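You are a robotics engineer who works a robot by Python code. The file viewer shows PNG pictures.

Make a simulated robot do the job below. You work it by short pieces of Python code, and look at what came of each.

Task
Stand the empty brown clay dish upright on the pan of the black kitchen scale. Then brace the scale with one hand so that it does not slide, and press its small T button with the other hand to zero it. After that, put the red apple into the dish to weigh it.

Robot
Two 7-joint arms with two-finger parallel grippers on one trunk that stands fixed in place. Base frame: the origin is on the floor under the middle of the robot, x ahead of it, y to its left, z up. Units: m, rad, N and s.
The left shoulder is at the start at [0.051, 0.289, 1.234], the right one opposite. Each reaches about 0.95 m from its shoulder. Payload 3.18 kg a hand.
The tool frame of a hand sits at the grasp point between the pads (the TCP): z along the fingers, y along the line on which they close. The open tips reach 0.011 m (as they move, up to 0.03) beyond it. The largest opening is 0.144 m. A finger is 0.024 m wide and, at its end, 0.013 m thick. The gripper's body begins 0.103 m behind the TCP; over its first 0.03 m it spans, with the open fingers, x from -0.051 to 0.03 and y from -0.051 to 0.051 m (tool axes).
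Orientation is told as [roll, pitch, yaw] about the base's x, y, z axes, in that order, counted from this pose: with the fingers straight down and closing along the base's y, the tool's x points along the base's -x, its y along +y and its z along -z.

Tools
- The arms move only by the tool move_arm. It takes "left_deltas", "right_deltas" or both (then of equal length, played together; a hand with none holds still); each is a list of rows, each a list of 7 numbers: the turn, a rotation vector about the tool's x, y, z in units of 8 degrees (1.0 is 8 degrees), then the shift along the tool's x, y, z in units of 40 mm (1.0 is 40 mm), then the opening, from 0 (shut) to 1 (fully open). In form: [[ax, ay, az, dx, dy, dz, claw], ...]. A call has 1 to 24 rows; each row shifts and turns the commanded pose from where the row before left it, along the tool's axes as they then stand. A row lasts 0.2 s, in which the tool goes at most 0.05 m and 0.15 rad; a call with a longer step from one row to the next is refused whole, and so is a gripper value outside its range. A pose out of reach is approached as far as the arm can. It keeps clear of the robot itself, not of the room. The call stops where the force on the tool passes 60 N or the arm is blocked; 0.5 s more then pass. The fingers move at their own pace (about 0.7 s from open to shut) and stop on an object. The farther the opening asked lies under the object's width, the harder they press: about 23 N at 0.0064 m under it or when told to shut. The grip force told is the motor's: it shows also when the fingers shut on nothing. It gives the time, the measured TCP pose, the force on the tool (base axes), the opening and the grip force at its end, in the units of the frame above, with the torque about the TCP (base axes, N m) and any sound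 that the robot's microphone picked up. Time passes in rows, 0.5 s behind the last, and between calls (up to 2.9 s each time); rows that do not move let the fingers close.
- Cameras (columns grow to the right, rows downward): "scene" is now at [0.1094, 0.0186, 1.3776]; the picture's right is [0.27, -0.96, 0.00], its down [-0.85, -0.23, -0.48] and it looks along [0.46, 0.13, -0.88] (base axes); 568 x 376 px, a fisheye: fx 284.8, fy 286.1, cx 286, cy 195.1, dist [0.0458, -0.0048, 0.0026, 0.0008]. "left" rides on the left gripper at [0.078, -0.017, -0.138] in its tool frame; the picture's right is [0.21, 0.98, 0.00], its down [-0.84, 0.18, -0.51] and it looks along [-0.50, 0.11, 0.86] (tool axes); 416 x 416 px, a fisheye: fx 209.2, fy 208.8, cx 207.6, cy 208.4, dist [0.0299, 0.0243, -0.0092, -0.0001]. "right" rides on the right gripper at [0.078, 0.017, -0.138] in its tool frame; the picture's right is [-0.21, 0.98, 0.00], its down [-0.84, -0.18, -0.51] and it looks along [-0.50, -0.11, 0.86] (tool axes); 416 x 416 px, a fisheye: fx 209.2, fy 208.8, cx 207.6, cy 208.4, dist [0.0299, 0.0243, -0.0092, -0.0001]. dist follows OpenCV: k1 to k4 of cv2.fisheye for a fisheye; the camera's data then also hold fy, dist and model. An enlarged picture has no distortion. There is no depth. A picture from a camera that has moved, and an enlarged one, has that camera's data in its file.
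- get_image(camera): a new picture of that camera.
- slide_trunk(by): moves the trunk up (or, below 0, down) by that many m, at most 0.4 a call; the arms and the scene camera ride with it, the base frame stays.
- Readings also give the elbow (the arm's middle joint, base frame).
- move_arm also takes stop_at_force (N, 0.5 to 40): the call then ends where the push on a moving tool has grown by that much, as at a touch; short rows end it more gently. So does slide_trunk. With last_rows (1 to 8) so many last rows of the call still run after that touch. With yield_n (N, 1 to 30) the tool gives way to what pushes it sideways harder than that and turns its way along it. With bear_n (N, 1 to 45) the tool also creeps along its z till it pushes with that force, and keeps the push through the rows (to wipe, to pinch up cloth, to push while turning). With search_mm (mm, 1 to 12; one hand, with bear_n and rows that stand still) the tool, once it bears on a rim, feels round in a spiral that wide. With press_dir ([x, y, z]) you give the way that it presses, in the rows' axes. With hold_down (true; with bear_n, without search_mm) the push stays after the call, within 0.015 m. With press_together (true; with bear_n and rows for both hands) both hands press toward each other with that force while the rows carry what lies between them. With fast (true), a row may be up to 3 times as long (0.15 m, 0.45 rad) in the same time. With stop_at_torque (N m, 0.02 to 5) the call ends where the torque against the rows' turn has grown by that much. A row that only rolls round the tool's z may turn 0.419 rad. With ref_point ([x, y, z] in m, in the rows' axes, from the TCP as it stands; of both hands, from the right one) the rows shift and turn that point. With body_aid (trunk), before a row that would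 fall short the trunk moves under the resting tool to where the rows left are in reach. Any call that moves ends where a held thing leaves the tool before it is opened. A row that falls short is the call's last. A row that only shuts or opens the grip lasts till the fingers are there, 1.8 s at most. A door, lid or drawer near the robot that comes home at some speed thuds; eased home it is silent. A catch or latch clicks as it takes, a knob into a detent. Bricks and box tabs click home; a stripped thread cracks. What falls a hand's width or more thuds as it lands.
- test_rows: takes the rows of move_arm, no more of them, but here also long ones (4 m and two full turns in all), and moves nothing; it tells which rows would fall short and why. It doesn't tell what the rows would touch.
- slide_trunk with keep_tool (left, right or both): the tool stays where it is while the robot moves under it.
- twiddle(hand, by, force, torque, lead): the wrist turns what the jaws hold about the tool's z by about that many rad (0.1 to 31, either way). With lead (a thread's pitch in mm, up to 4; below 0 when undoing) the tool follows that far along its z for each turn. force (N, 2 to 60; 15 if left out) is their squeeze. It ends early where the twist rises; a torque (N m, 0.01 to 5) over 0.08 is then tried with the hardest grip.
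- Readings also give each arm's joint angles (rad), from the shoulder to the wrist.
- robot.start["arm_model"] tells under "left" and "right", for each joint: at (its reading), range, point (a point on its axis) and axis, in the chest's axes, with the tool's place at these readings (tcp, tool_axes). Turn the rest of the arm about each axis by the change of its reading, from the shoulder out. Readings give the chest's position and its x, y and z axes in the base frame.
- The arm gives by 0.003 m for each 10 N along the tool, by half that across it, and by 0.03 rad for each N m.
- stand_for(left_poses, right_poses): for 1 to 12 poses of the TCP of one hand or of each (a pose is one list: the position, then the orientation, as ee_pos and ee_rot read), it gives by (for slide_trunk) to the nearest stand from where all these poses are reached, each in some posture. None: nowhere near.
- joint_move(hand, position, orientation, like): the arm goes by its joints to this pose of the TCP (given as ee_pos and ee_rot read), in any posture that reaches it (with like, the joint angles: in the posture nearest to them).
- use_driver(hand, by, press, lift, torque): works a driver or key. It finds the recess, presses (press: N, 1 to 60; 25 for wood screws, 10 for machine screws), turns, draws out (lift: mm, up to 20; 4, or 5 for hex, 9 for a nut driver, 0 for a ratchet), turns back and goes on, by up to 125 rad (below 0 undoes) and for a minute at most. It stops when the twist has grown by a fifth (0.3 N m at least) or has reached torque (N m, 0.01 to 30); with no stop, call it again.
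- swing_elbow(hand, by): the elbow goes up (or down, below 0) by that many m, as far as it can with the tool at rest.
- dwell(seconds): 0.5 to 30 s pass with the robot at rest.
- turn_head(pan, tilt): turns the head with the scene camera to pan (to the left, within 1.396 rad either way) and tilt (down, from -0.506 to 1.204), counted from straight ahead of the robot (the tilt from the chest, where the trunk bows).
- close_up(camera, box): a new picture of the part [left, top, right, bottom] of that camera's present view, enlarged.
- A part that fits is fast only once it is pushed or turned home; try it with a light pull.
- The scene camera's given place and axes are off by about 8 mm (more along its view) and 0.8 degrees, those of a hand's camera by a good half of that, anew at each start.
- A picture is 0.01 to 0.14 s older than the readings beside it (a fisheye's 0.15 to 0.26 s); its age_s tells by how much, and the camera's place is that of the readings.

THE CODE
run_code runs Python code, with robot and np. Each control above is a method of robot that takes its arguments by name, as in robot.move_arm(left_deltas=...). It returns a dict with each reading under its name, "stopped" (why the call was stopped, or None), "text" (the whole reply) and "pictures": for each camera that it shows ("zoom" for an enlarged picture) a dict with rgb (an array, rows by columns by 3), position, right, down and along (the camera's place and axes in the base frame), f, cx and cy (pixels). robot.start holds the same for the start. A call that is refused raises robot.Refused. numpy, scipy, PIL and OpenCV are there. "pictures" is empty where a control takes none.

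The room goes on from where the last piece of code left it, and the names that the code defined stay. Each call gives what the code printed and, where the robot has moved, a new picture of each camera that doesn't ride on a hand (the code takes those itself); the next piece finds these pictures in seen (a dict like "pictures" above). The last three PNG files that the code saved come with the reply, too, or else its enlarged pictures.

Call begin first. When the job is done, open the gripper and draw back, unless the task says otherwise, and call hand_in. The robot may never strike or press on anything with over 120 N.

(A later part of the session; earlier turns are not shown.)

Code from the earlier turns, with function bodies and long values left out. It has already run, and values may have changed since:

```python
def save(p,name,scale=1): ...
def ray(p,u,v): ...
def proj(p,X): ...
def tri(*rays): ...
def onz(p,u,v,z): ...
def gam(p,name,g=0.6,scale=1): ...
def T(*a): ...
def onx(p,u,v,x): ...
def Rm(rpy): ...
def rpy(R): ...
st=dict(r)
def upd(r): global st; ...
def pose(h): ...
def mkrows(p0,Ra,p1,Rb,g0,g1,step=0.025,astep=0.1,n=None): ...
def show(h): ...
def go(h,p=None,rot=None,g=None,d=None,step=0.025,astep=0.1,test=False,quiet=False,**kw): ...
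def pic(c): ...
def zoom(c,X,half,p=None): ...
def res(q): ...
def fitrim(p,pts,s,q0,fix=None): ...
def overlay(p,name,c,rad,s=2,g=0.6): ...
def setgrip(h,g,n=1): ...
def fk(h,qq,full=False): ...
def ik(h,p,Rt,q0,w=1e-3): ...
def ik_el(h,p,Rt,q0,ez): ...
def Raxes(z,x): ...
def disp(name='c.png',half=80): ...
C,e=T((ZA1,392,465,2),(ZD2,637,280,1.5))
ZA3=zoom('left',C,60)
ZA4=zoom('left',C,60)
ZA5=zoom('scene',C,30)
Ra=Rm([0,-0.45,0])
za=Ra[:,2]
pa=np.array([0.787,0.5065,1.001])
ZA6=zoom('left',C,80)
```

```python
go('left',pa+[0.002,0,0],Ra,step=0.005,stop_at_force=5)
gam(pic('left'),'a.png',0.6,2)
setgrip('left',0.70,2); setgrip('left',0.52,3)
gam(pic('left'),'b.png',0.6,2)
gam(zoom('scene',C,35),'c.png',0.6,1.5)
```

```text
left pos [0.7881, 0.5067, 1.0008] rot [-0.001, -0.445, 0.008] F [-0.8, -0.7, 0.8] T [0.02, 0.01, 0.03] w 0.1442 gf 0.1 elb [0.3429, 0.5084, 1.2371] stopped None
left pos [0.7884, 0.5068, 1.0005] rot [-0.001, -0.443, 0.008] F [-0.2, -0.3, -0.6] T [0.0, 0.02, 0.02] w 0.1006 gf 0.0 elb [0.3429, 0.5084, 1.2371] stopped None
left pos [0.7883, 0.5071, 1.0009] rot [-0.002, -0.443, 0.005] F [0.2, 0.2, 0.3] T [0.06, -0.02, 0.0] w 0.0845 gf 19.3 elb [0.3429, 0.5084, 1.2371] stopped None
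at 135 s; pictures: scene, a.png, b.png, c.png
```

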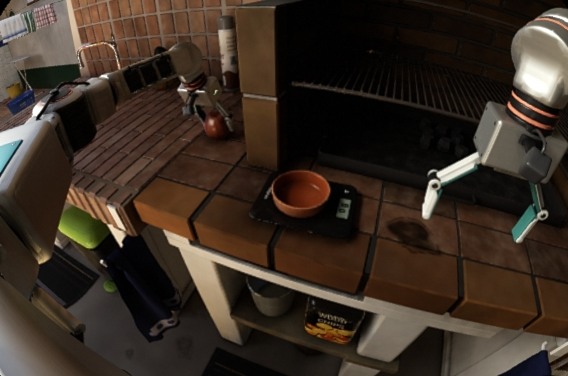

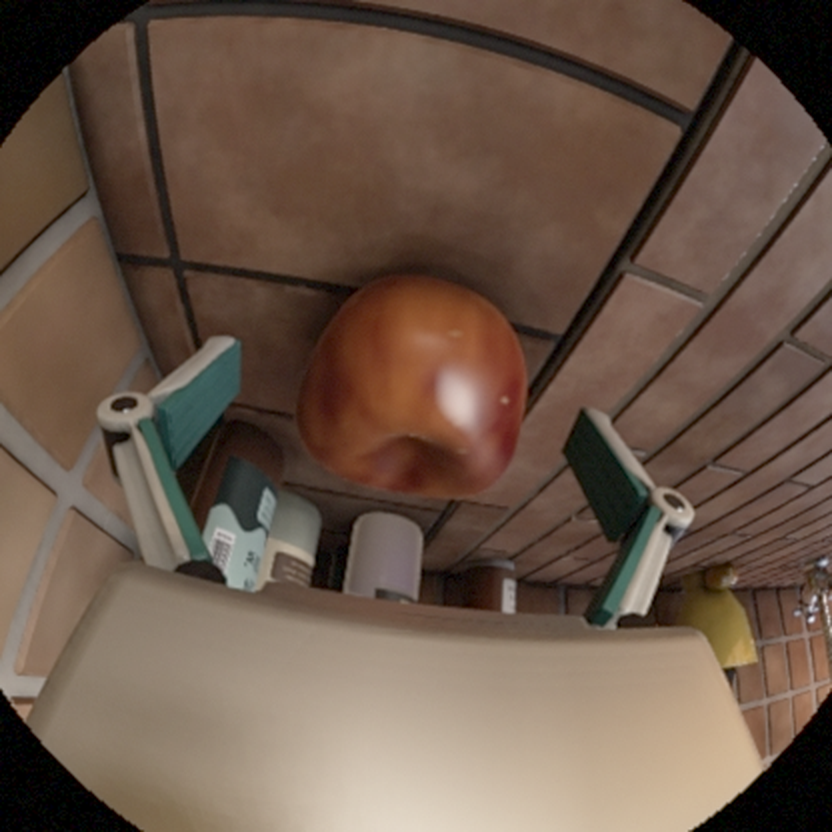

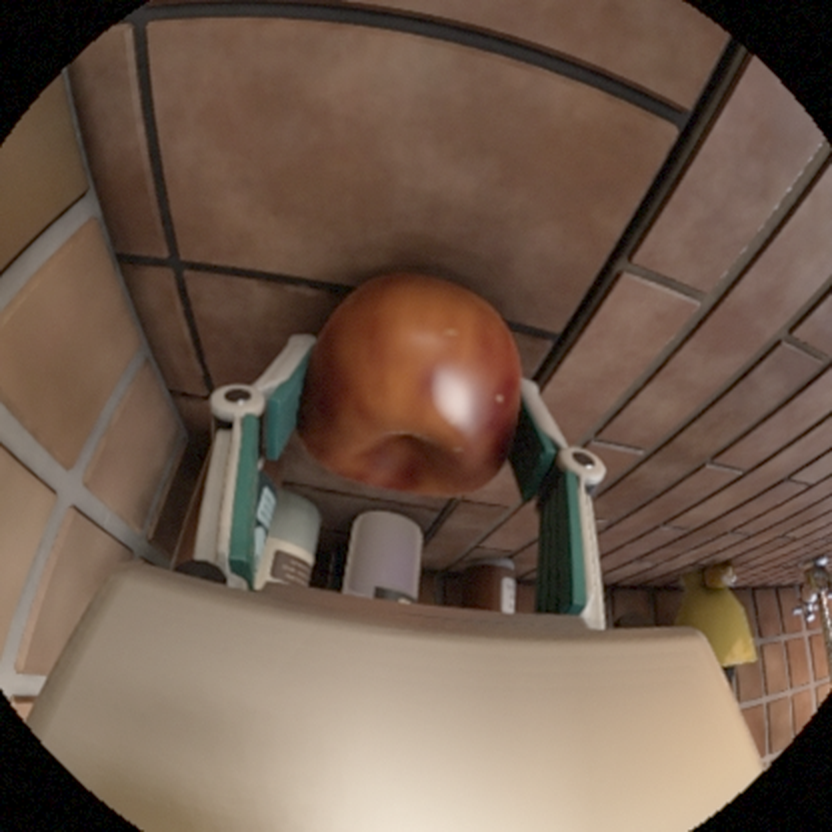

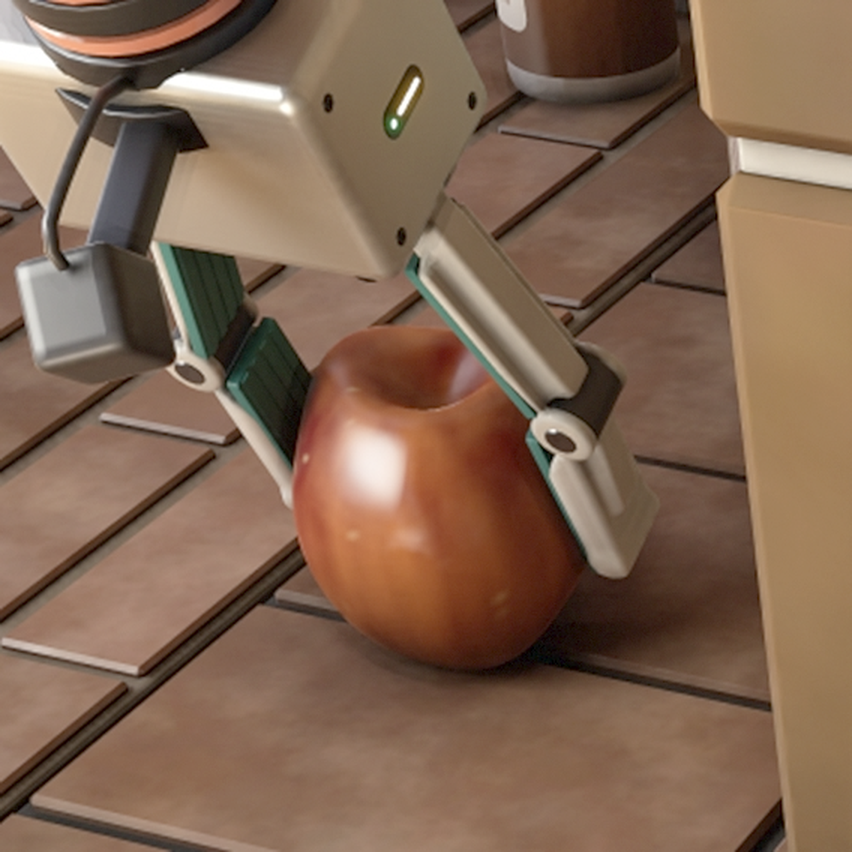

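```python
go('left',d=[-0.005,0,0.025],step=0.005)
rr=upd(robot.dwell(seconds=1)); print(rr['left_mean force'])
gam(pic('left'),'a.png',0.6,2)
if rr['left_mean force'][2]<-1 and st['left_grip_width']>0.08:
    go('left',[0.58,0.49,1.09],Ra,step=0.015)
    go('left',[0.56,0.168,1.10],Ra,test=True)
    go('left',[0.56,0.168,1.10],Ra,step=0.015); print(st['left_joint angles'])
    rr=upd(robot.dwell(seconds=0.8)); print(rr['left_mean force'])
    LB=pic('left'); gam(LB,'b.png',0.6,2)
    disp()
```

```text
left pos [0.7818, 0.5075, 1.0253] rot [-0.002, -0.442, 0.008] F [0.3, 0.2, -2.7] T [-0.01, -0.01, 0.01] w 0.0845 gf 19.5 elb [0.3367, 0.5166, 1.2493] stopped None
[0.02, 0.02, -2.66]
left pos [0.5805, 0.4897, 1.0899] rot [-0.004, -0.448, 0.0] F [-0.1, 0.4, -2.4] T [0.01, 0.03, -0.01] w 0.0845 gf 18.9 elb [0.1691, 0.6336, 1.2609] stopped None
every row is in reach
left pos [0.558, 0.1676, 1.1] rot [0.002, -0.453, -0.003] F [0.3, 1.3, -1.5] T [-0.03, 0.03, 0.02] w 0.0845 gf 19.0 elb [0.3417, 0.4889, 1.3241] stopped None
[1.906, 0.663, -1.679, 2.023, 1.934, -1.744, 1.911]
[-0.46, -0.24, -2.44]
at 147 s; pictures: scene, a.png, b.png, c.png
```

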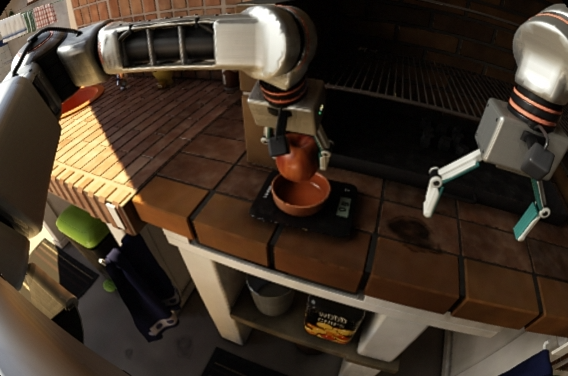

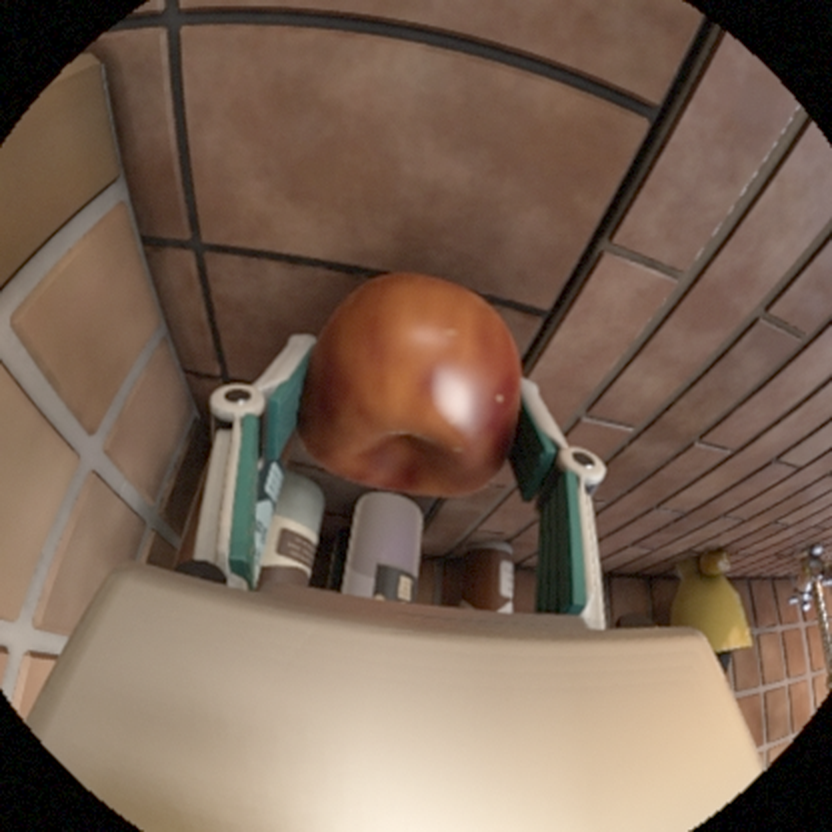

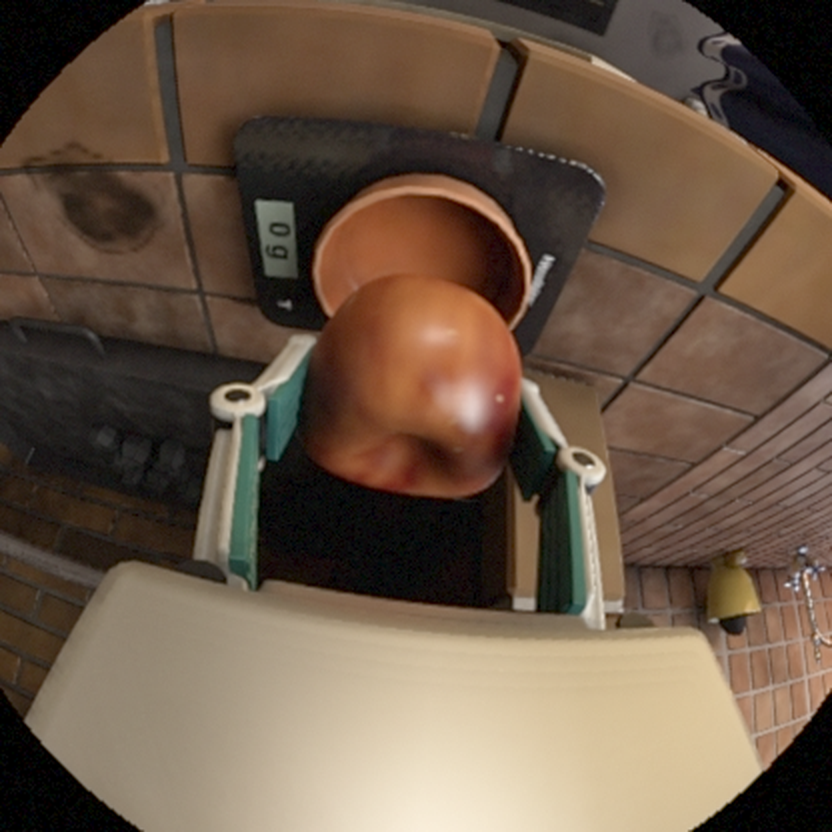

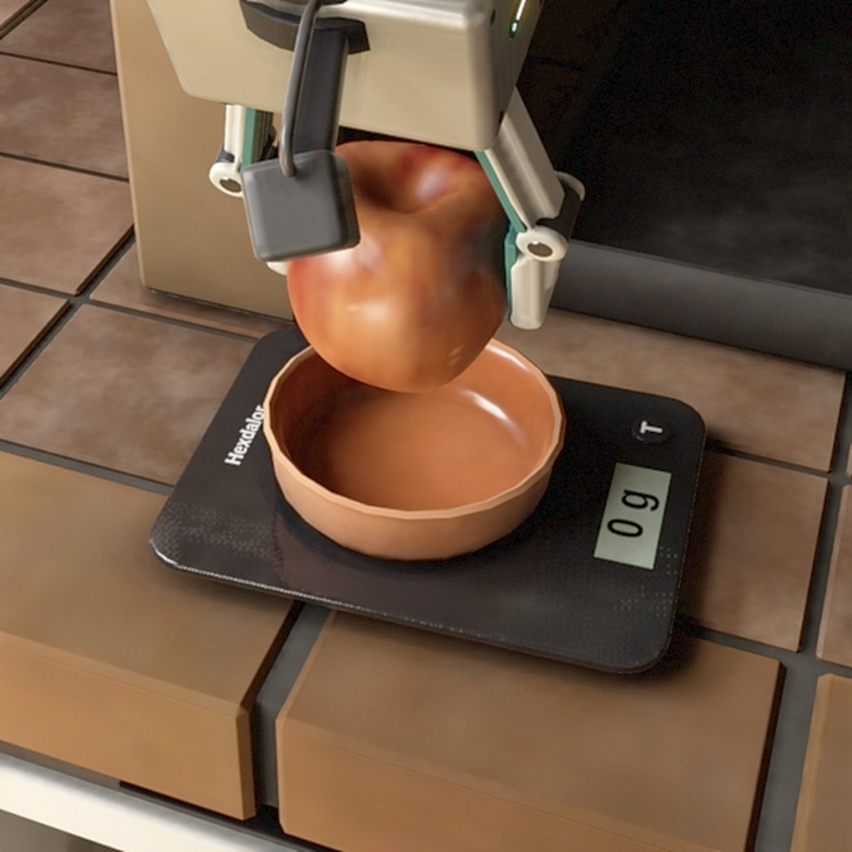

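```python
ptsC=[(313,270),(322,232),(352,198),(385,180),(420,174),(465,183),(500,208),(522,240),(532,280),(524,312),(320,302)]
qd=fitrim(LB,ptsC,2,[0.583,0.168,0.995,0.0648],'z'); print(qd)
go('left',[0.580,0.168,1.045],Ra,step=0.008)
go('left',[0.580,0.168,1.013],Ra,step=0.0015,stop_at_force=2.5)
rr=upd(robot.dwell(seconds=1)); print(rr['left_mean force']); show('left')
gam(pic('left'),'a.png',0.6,2)
disp()
```

```text
(array([0.5768, 0.1668, 0.995 , 0.0649]), np.float64(0.002029744424118962))
left pos [0.5809, 0.1698, 1.043] rot [0.002, -0.453, -0.003] F [-0.6, -0.1, -2.4] T [0.03, -0.01, -0.01] w 0.0845 gf 19.6 elb [0.3537, 0.4853, 1.2904] stopped None
left pos [0.5793, 0.1681, 1.0228] rot [0.0, -0.453, -0.003] F [0.5, 0.0, -2.2] T [-0.01, 0.03, 0.01] w 0.0845 gf 19.3 elb [0.3545, 0.4848, 1.276] stopped stopped in row 15 (left hand): the force on the tool changed by as much as was asked; the commanded pose now lies on the row's line, as far along as the tool got
[0.2, 0.04, -2.68]
left pos [0.5795, 0.1682, 1.0229] rot [0.0, -0.453, -0.003] F [-0.1, -0.2, -2.5] T [0.01, 0.02, 0.04] w 0.0845 gf 18.5 elb [0.3545, 0.4848, 1.276] stopped None
at 154 s; pictures: scene, a.png, c.png
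```

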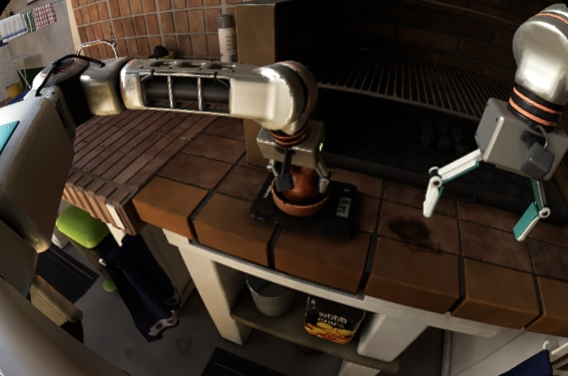

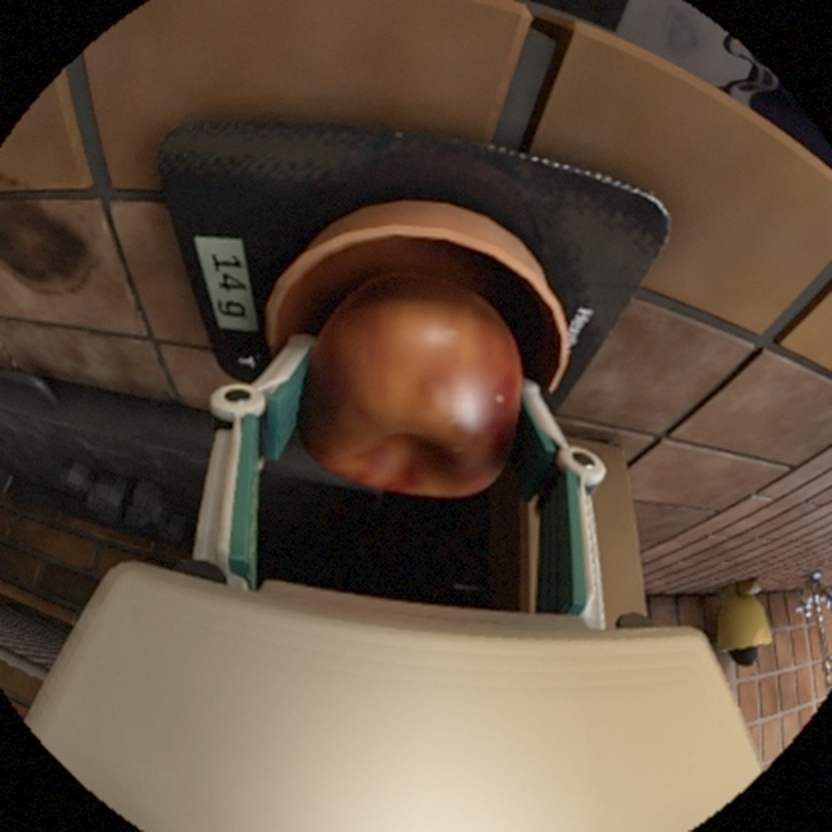

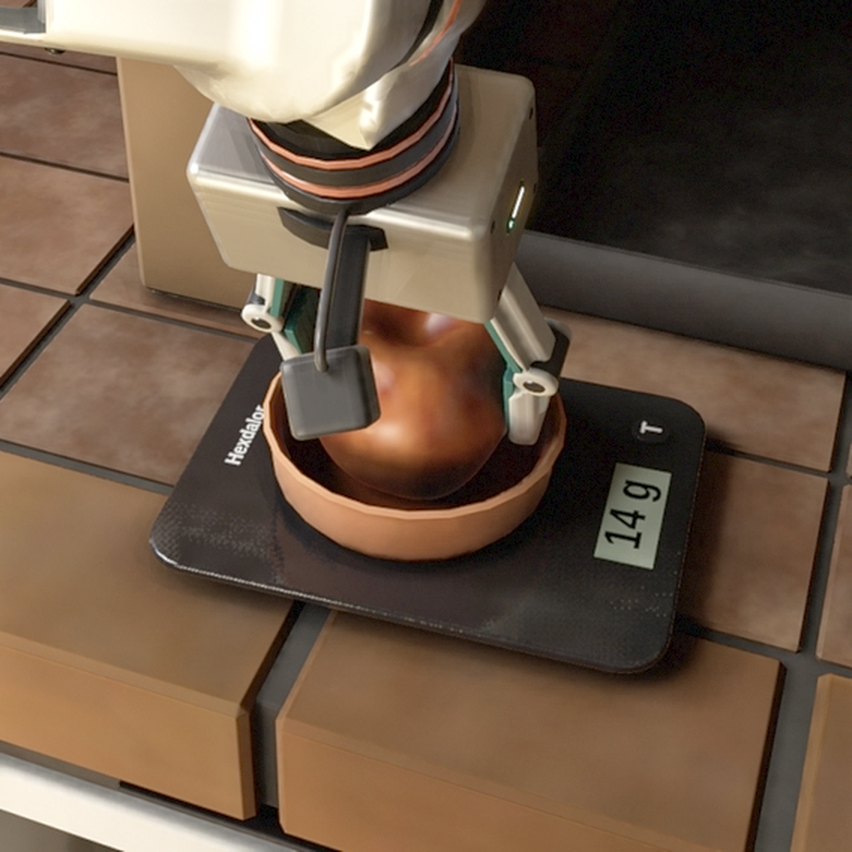

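```python
setgrip('left',0.66,3)
gam(pic('left'),'a.png',0.6,2)
go('left',d=[-0.003,0,0.01],step=0.003)
setgrip('left',0.85,1)
go('left',d=[-0.03,0,0.07],step=0.01)
go('left',[0.42,0.36,1.17],[0,-0.1,0],g=1.0,step=0.02)
rr=upd(robot.dwell(seconds=3))
gam(pic('left'),'b.png',0.6,2)
disp()
```

```text
left pos [0.5797, 0.168, 1.0232] rot [0.0, -0.45, 0.0] F [1.1, 0.1, 0.4] T [-0.01, -0.04, 0.01] w 0.0948 gf 0.0 elb [0.3545, 0.4848, 1.276] stopped None
left pos [0.5776, 0.169, 1.0343] rot [-0.001, -0.448, 0.0] F [0.0, 0.1, 0.1] T [-0.01, 0.03, 0.01] w 0.0952 gf 0.0 elb [0.3535, 0.4854, 1.286] stopped None
left pos [0.5774, 0.1686, 1.0357] rot [-0.001, -0.448, -0.001] F [0.1, 0.2, -0.6] T [-0.01, 0.01, 0.01] w 0.1224 gf 0.1 elb [0.3535, 0.4854, 1.286] stopped None
left pos [0.548, 0.1672, 1.1036] rot [-0.002, -0.448, 0.0] F [0.4, -0.1, -0.7] T [-0.01, 0.03, -0.04] w 0.1224 gf 0.0 elb [0.3385, 0.4898, 1.3301] stopped None
left pos [0.4166, 0.3587, 1.1706] rot [-0.002, -0.108, 0.002] F [0.0, 0.1, 0.9] T [0.01, 0.02, 0.02] w 0.1441 gf 0.0 elb [0.1871, 0.6149, 1.3323] stopped None
at 165 s; pictures: scene, a.png, b.png, c.png
```

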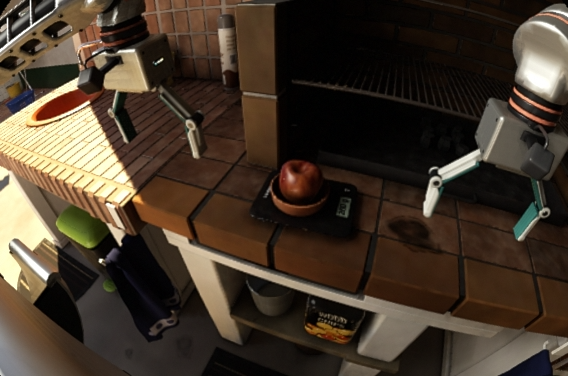

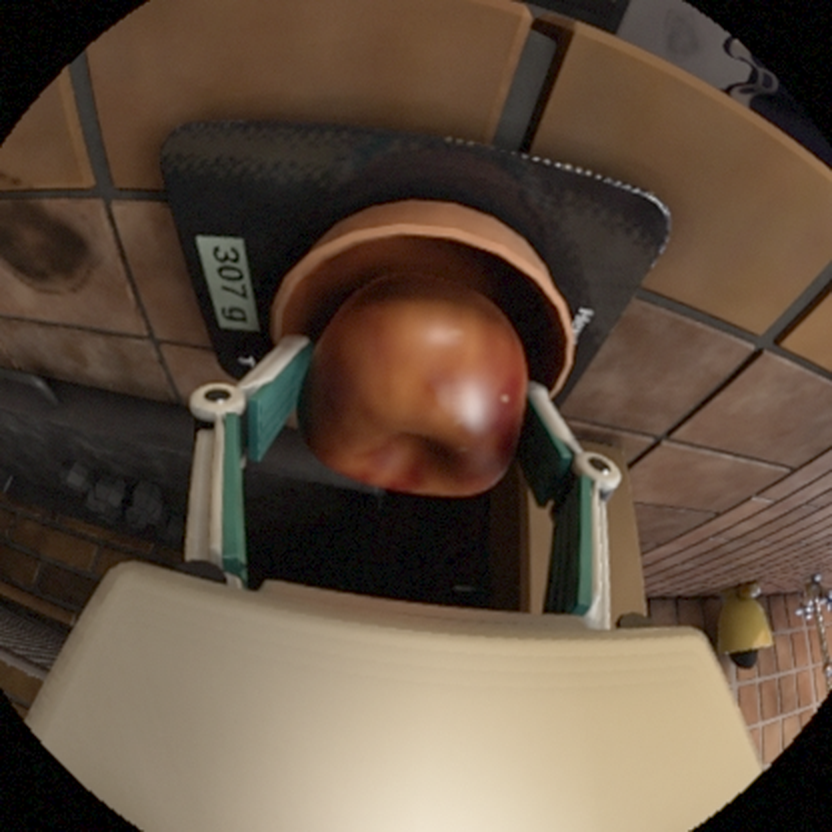

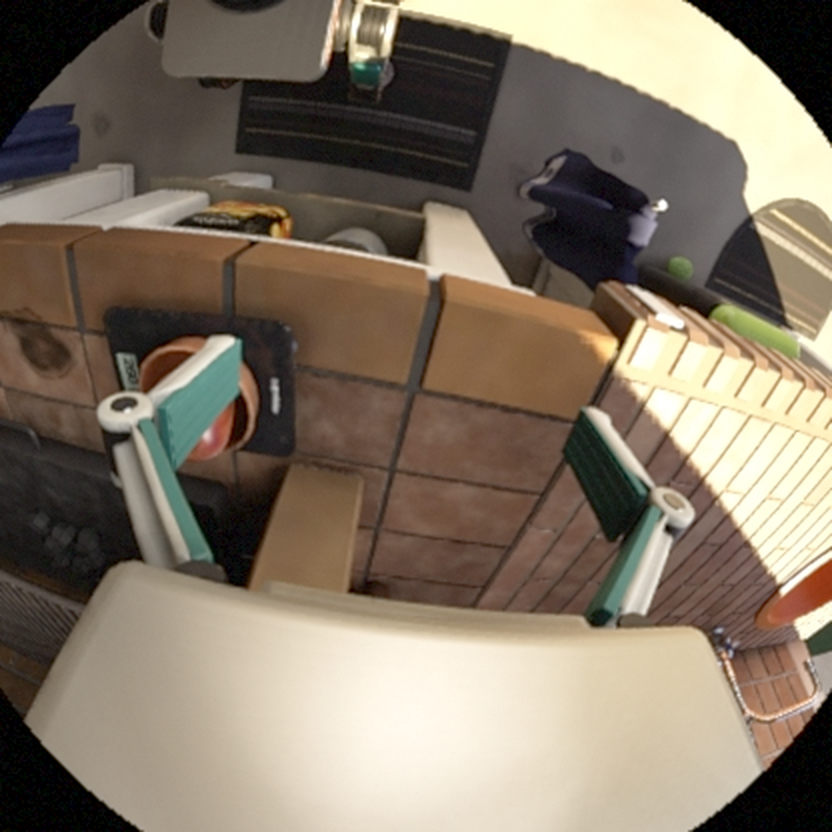

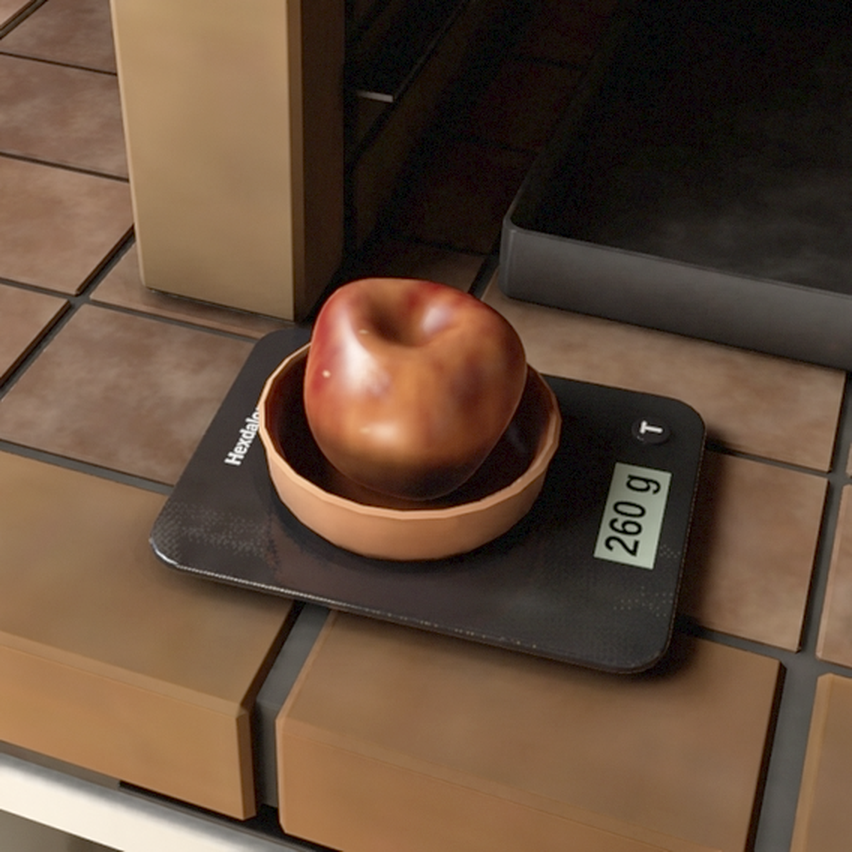

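```python
go('right',[0.40,-0.18,1.18],[0,0,0],step=0.02)
rr=upd(robot.dwell(seconds=4)); show('left'); show('right')
disp()
```

```text
right pos [0.4023, -0.1808, 1.1811] rot [0.004, -0.005, 0.005] F [0.5, 0.2, 0.4] T [-0.04, 0.0, 0.01] w 0.144 gf 0.0 elb [0.2997, -0.4997, 1.3949] stopped None
left pos [0.417, 0.3585, 1.1723] rot [0.0, -0.108, 0.002] F [0.7, -0.1, -0.3] T [0.01, 0.02, 0.02] w 0.1441 gf 0.0 elb [0.1864, 0.615, 1.328] stopped None
right pos [0.4023, -0.1807, 1.1811] rot [0.002, -0.003, 0.003] F [-0.3, 0.1, -0.4] T [0.01, 0.0, 0.0] w 0.144 gf 0.1 elb [0.2979, -0.5002, 1.3964] stopped None
at 170 s; pictures: scene, c.png
```

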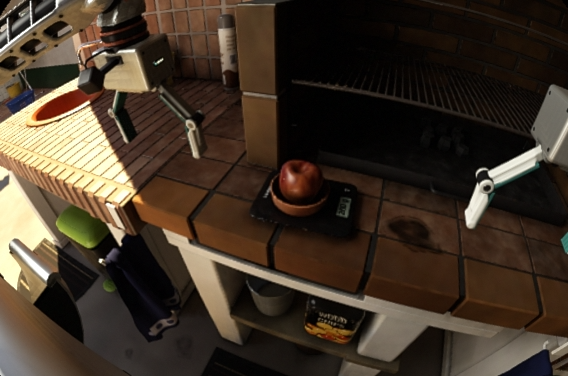

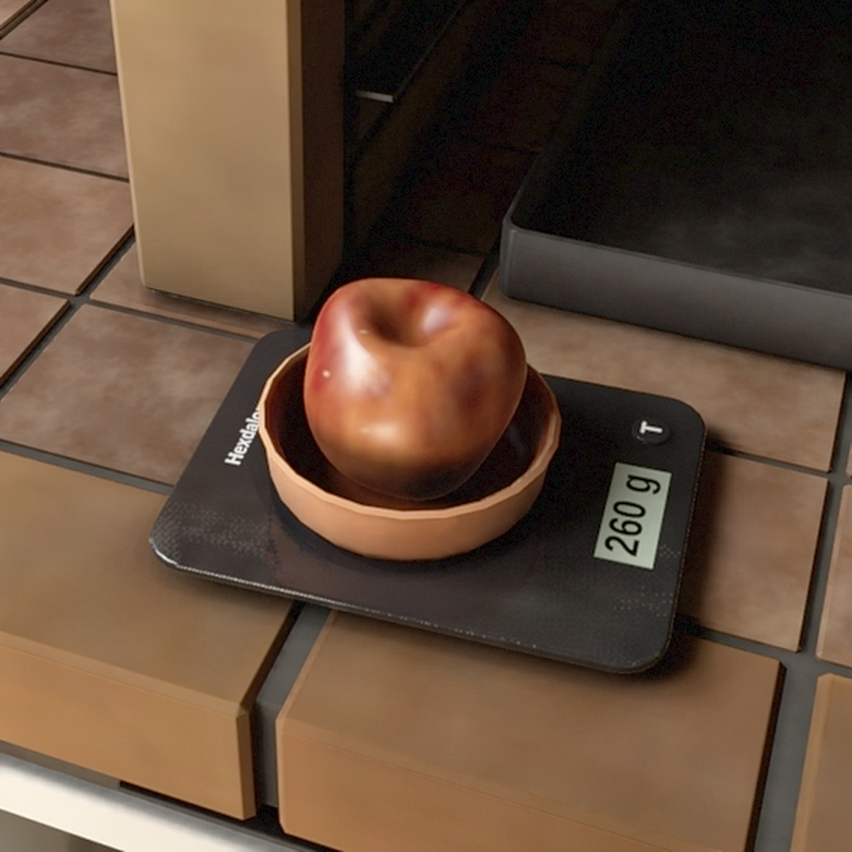

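Request:
hand_in()

```text
Handed in.
```

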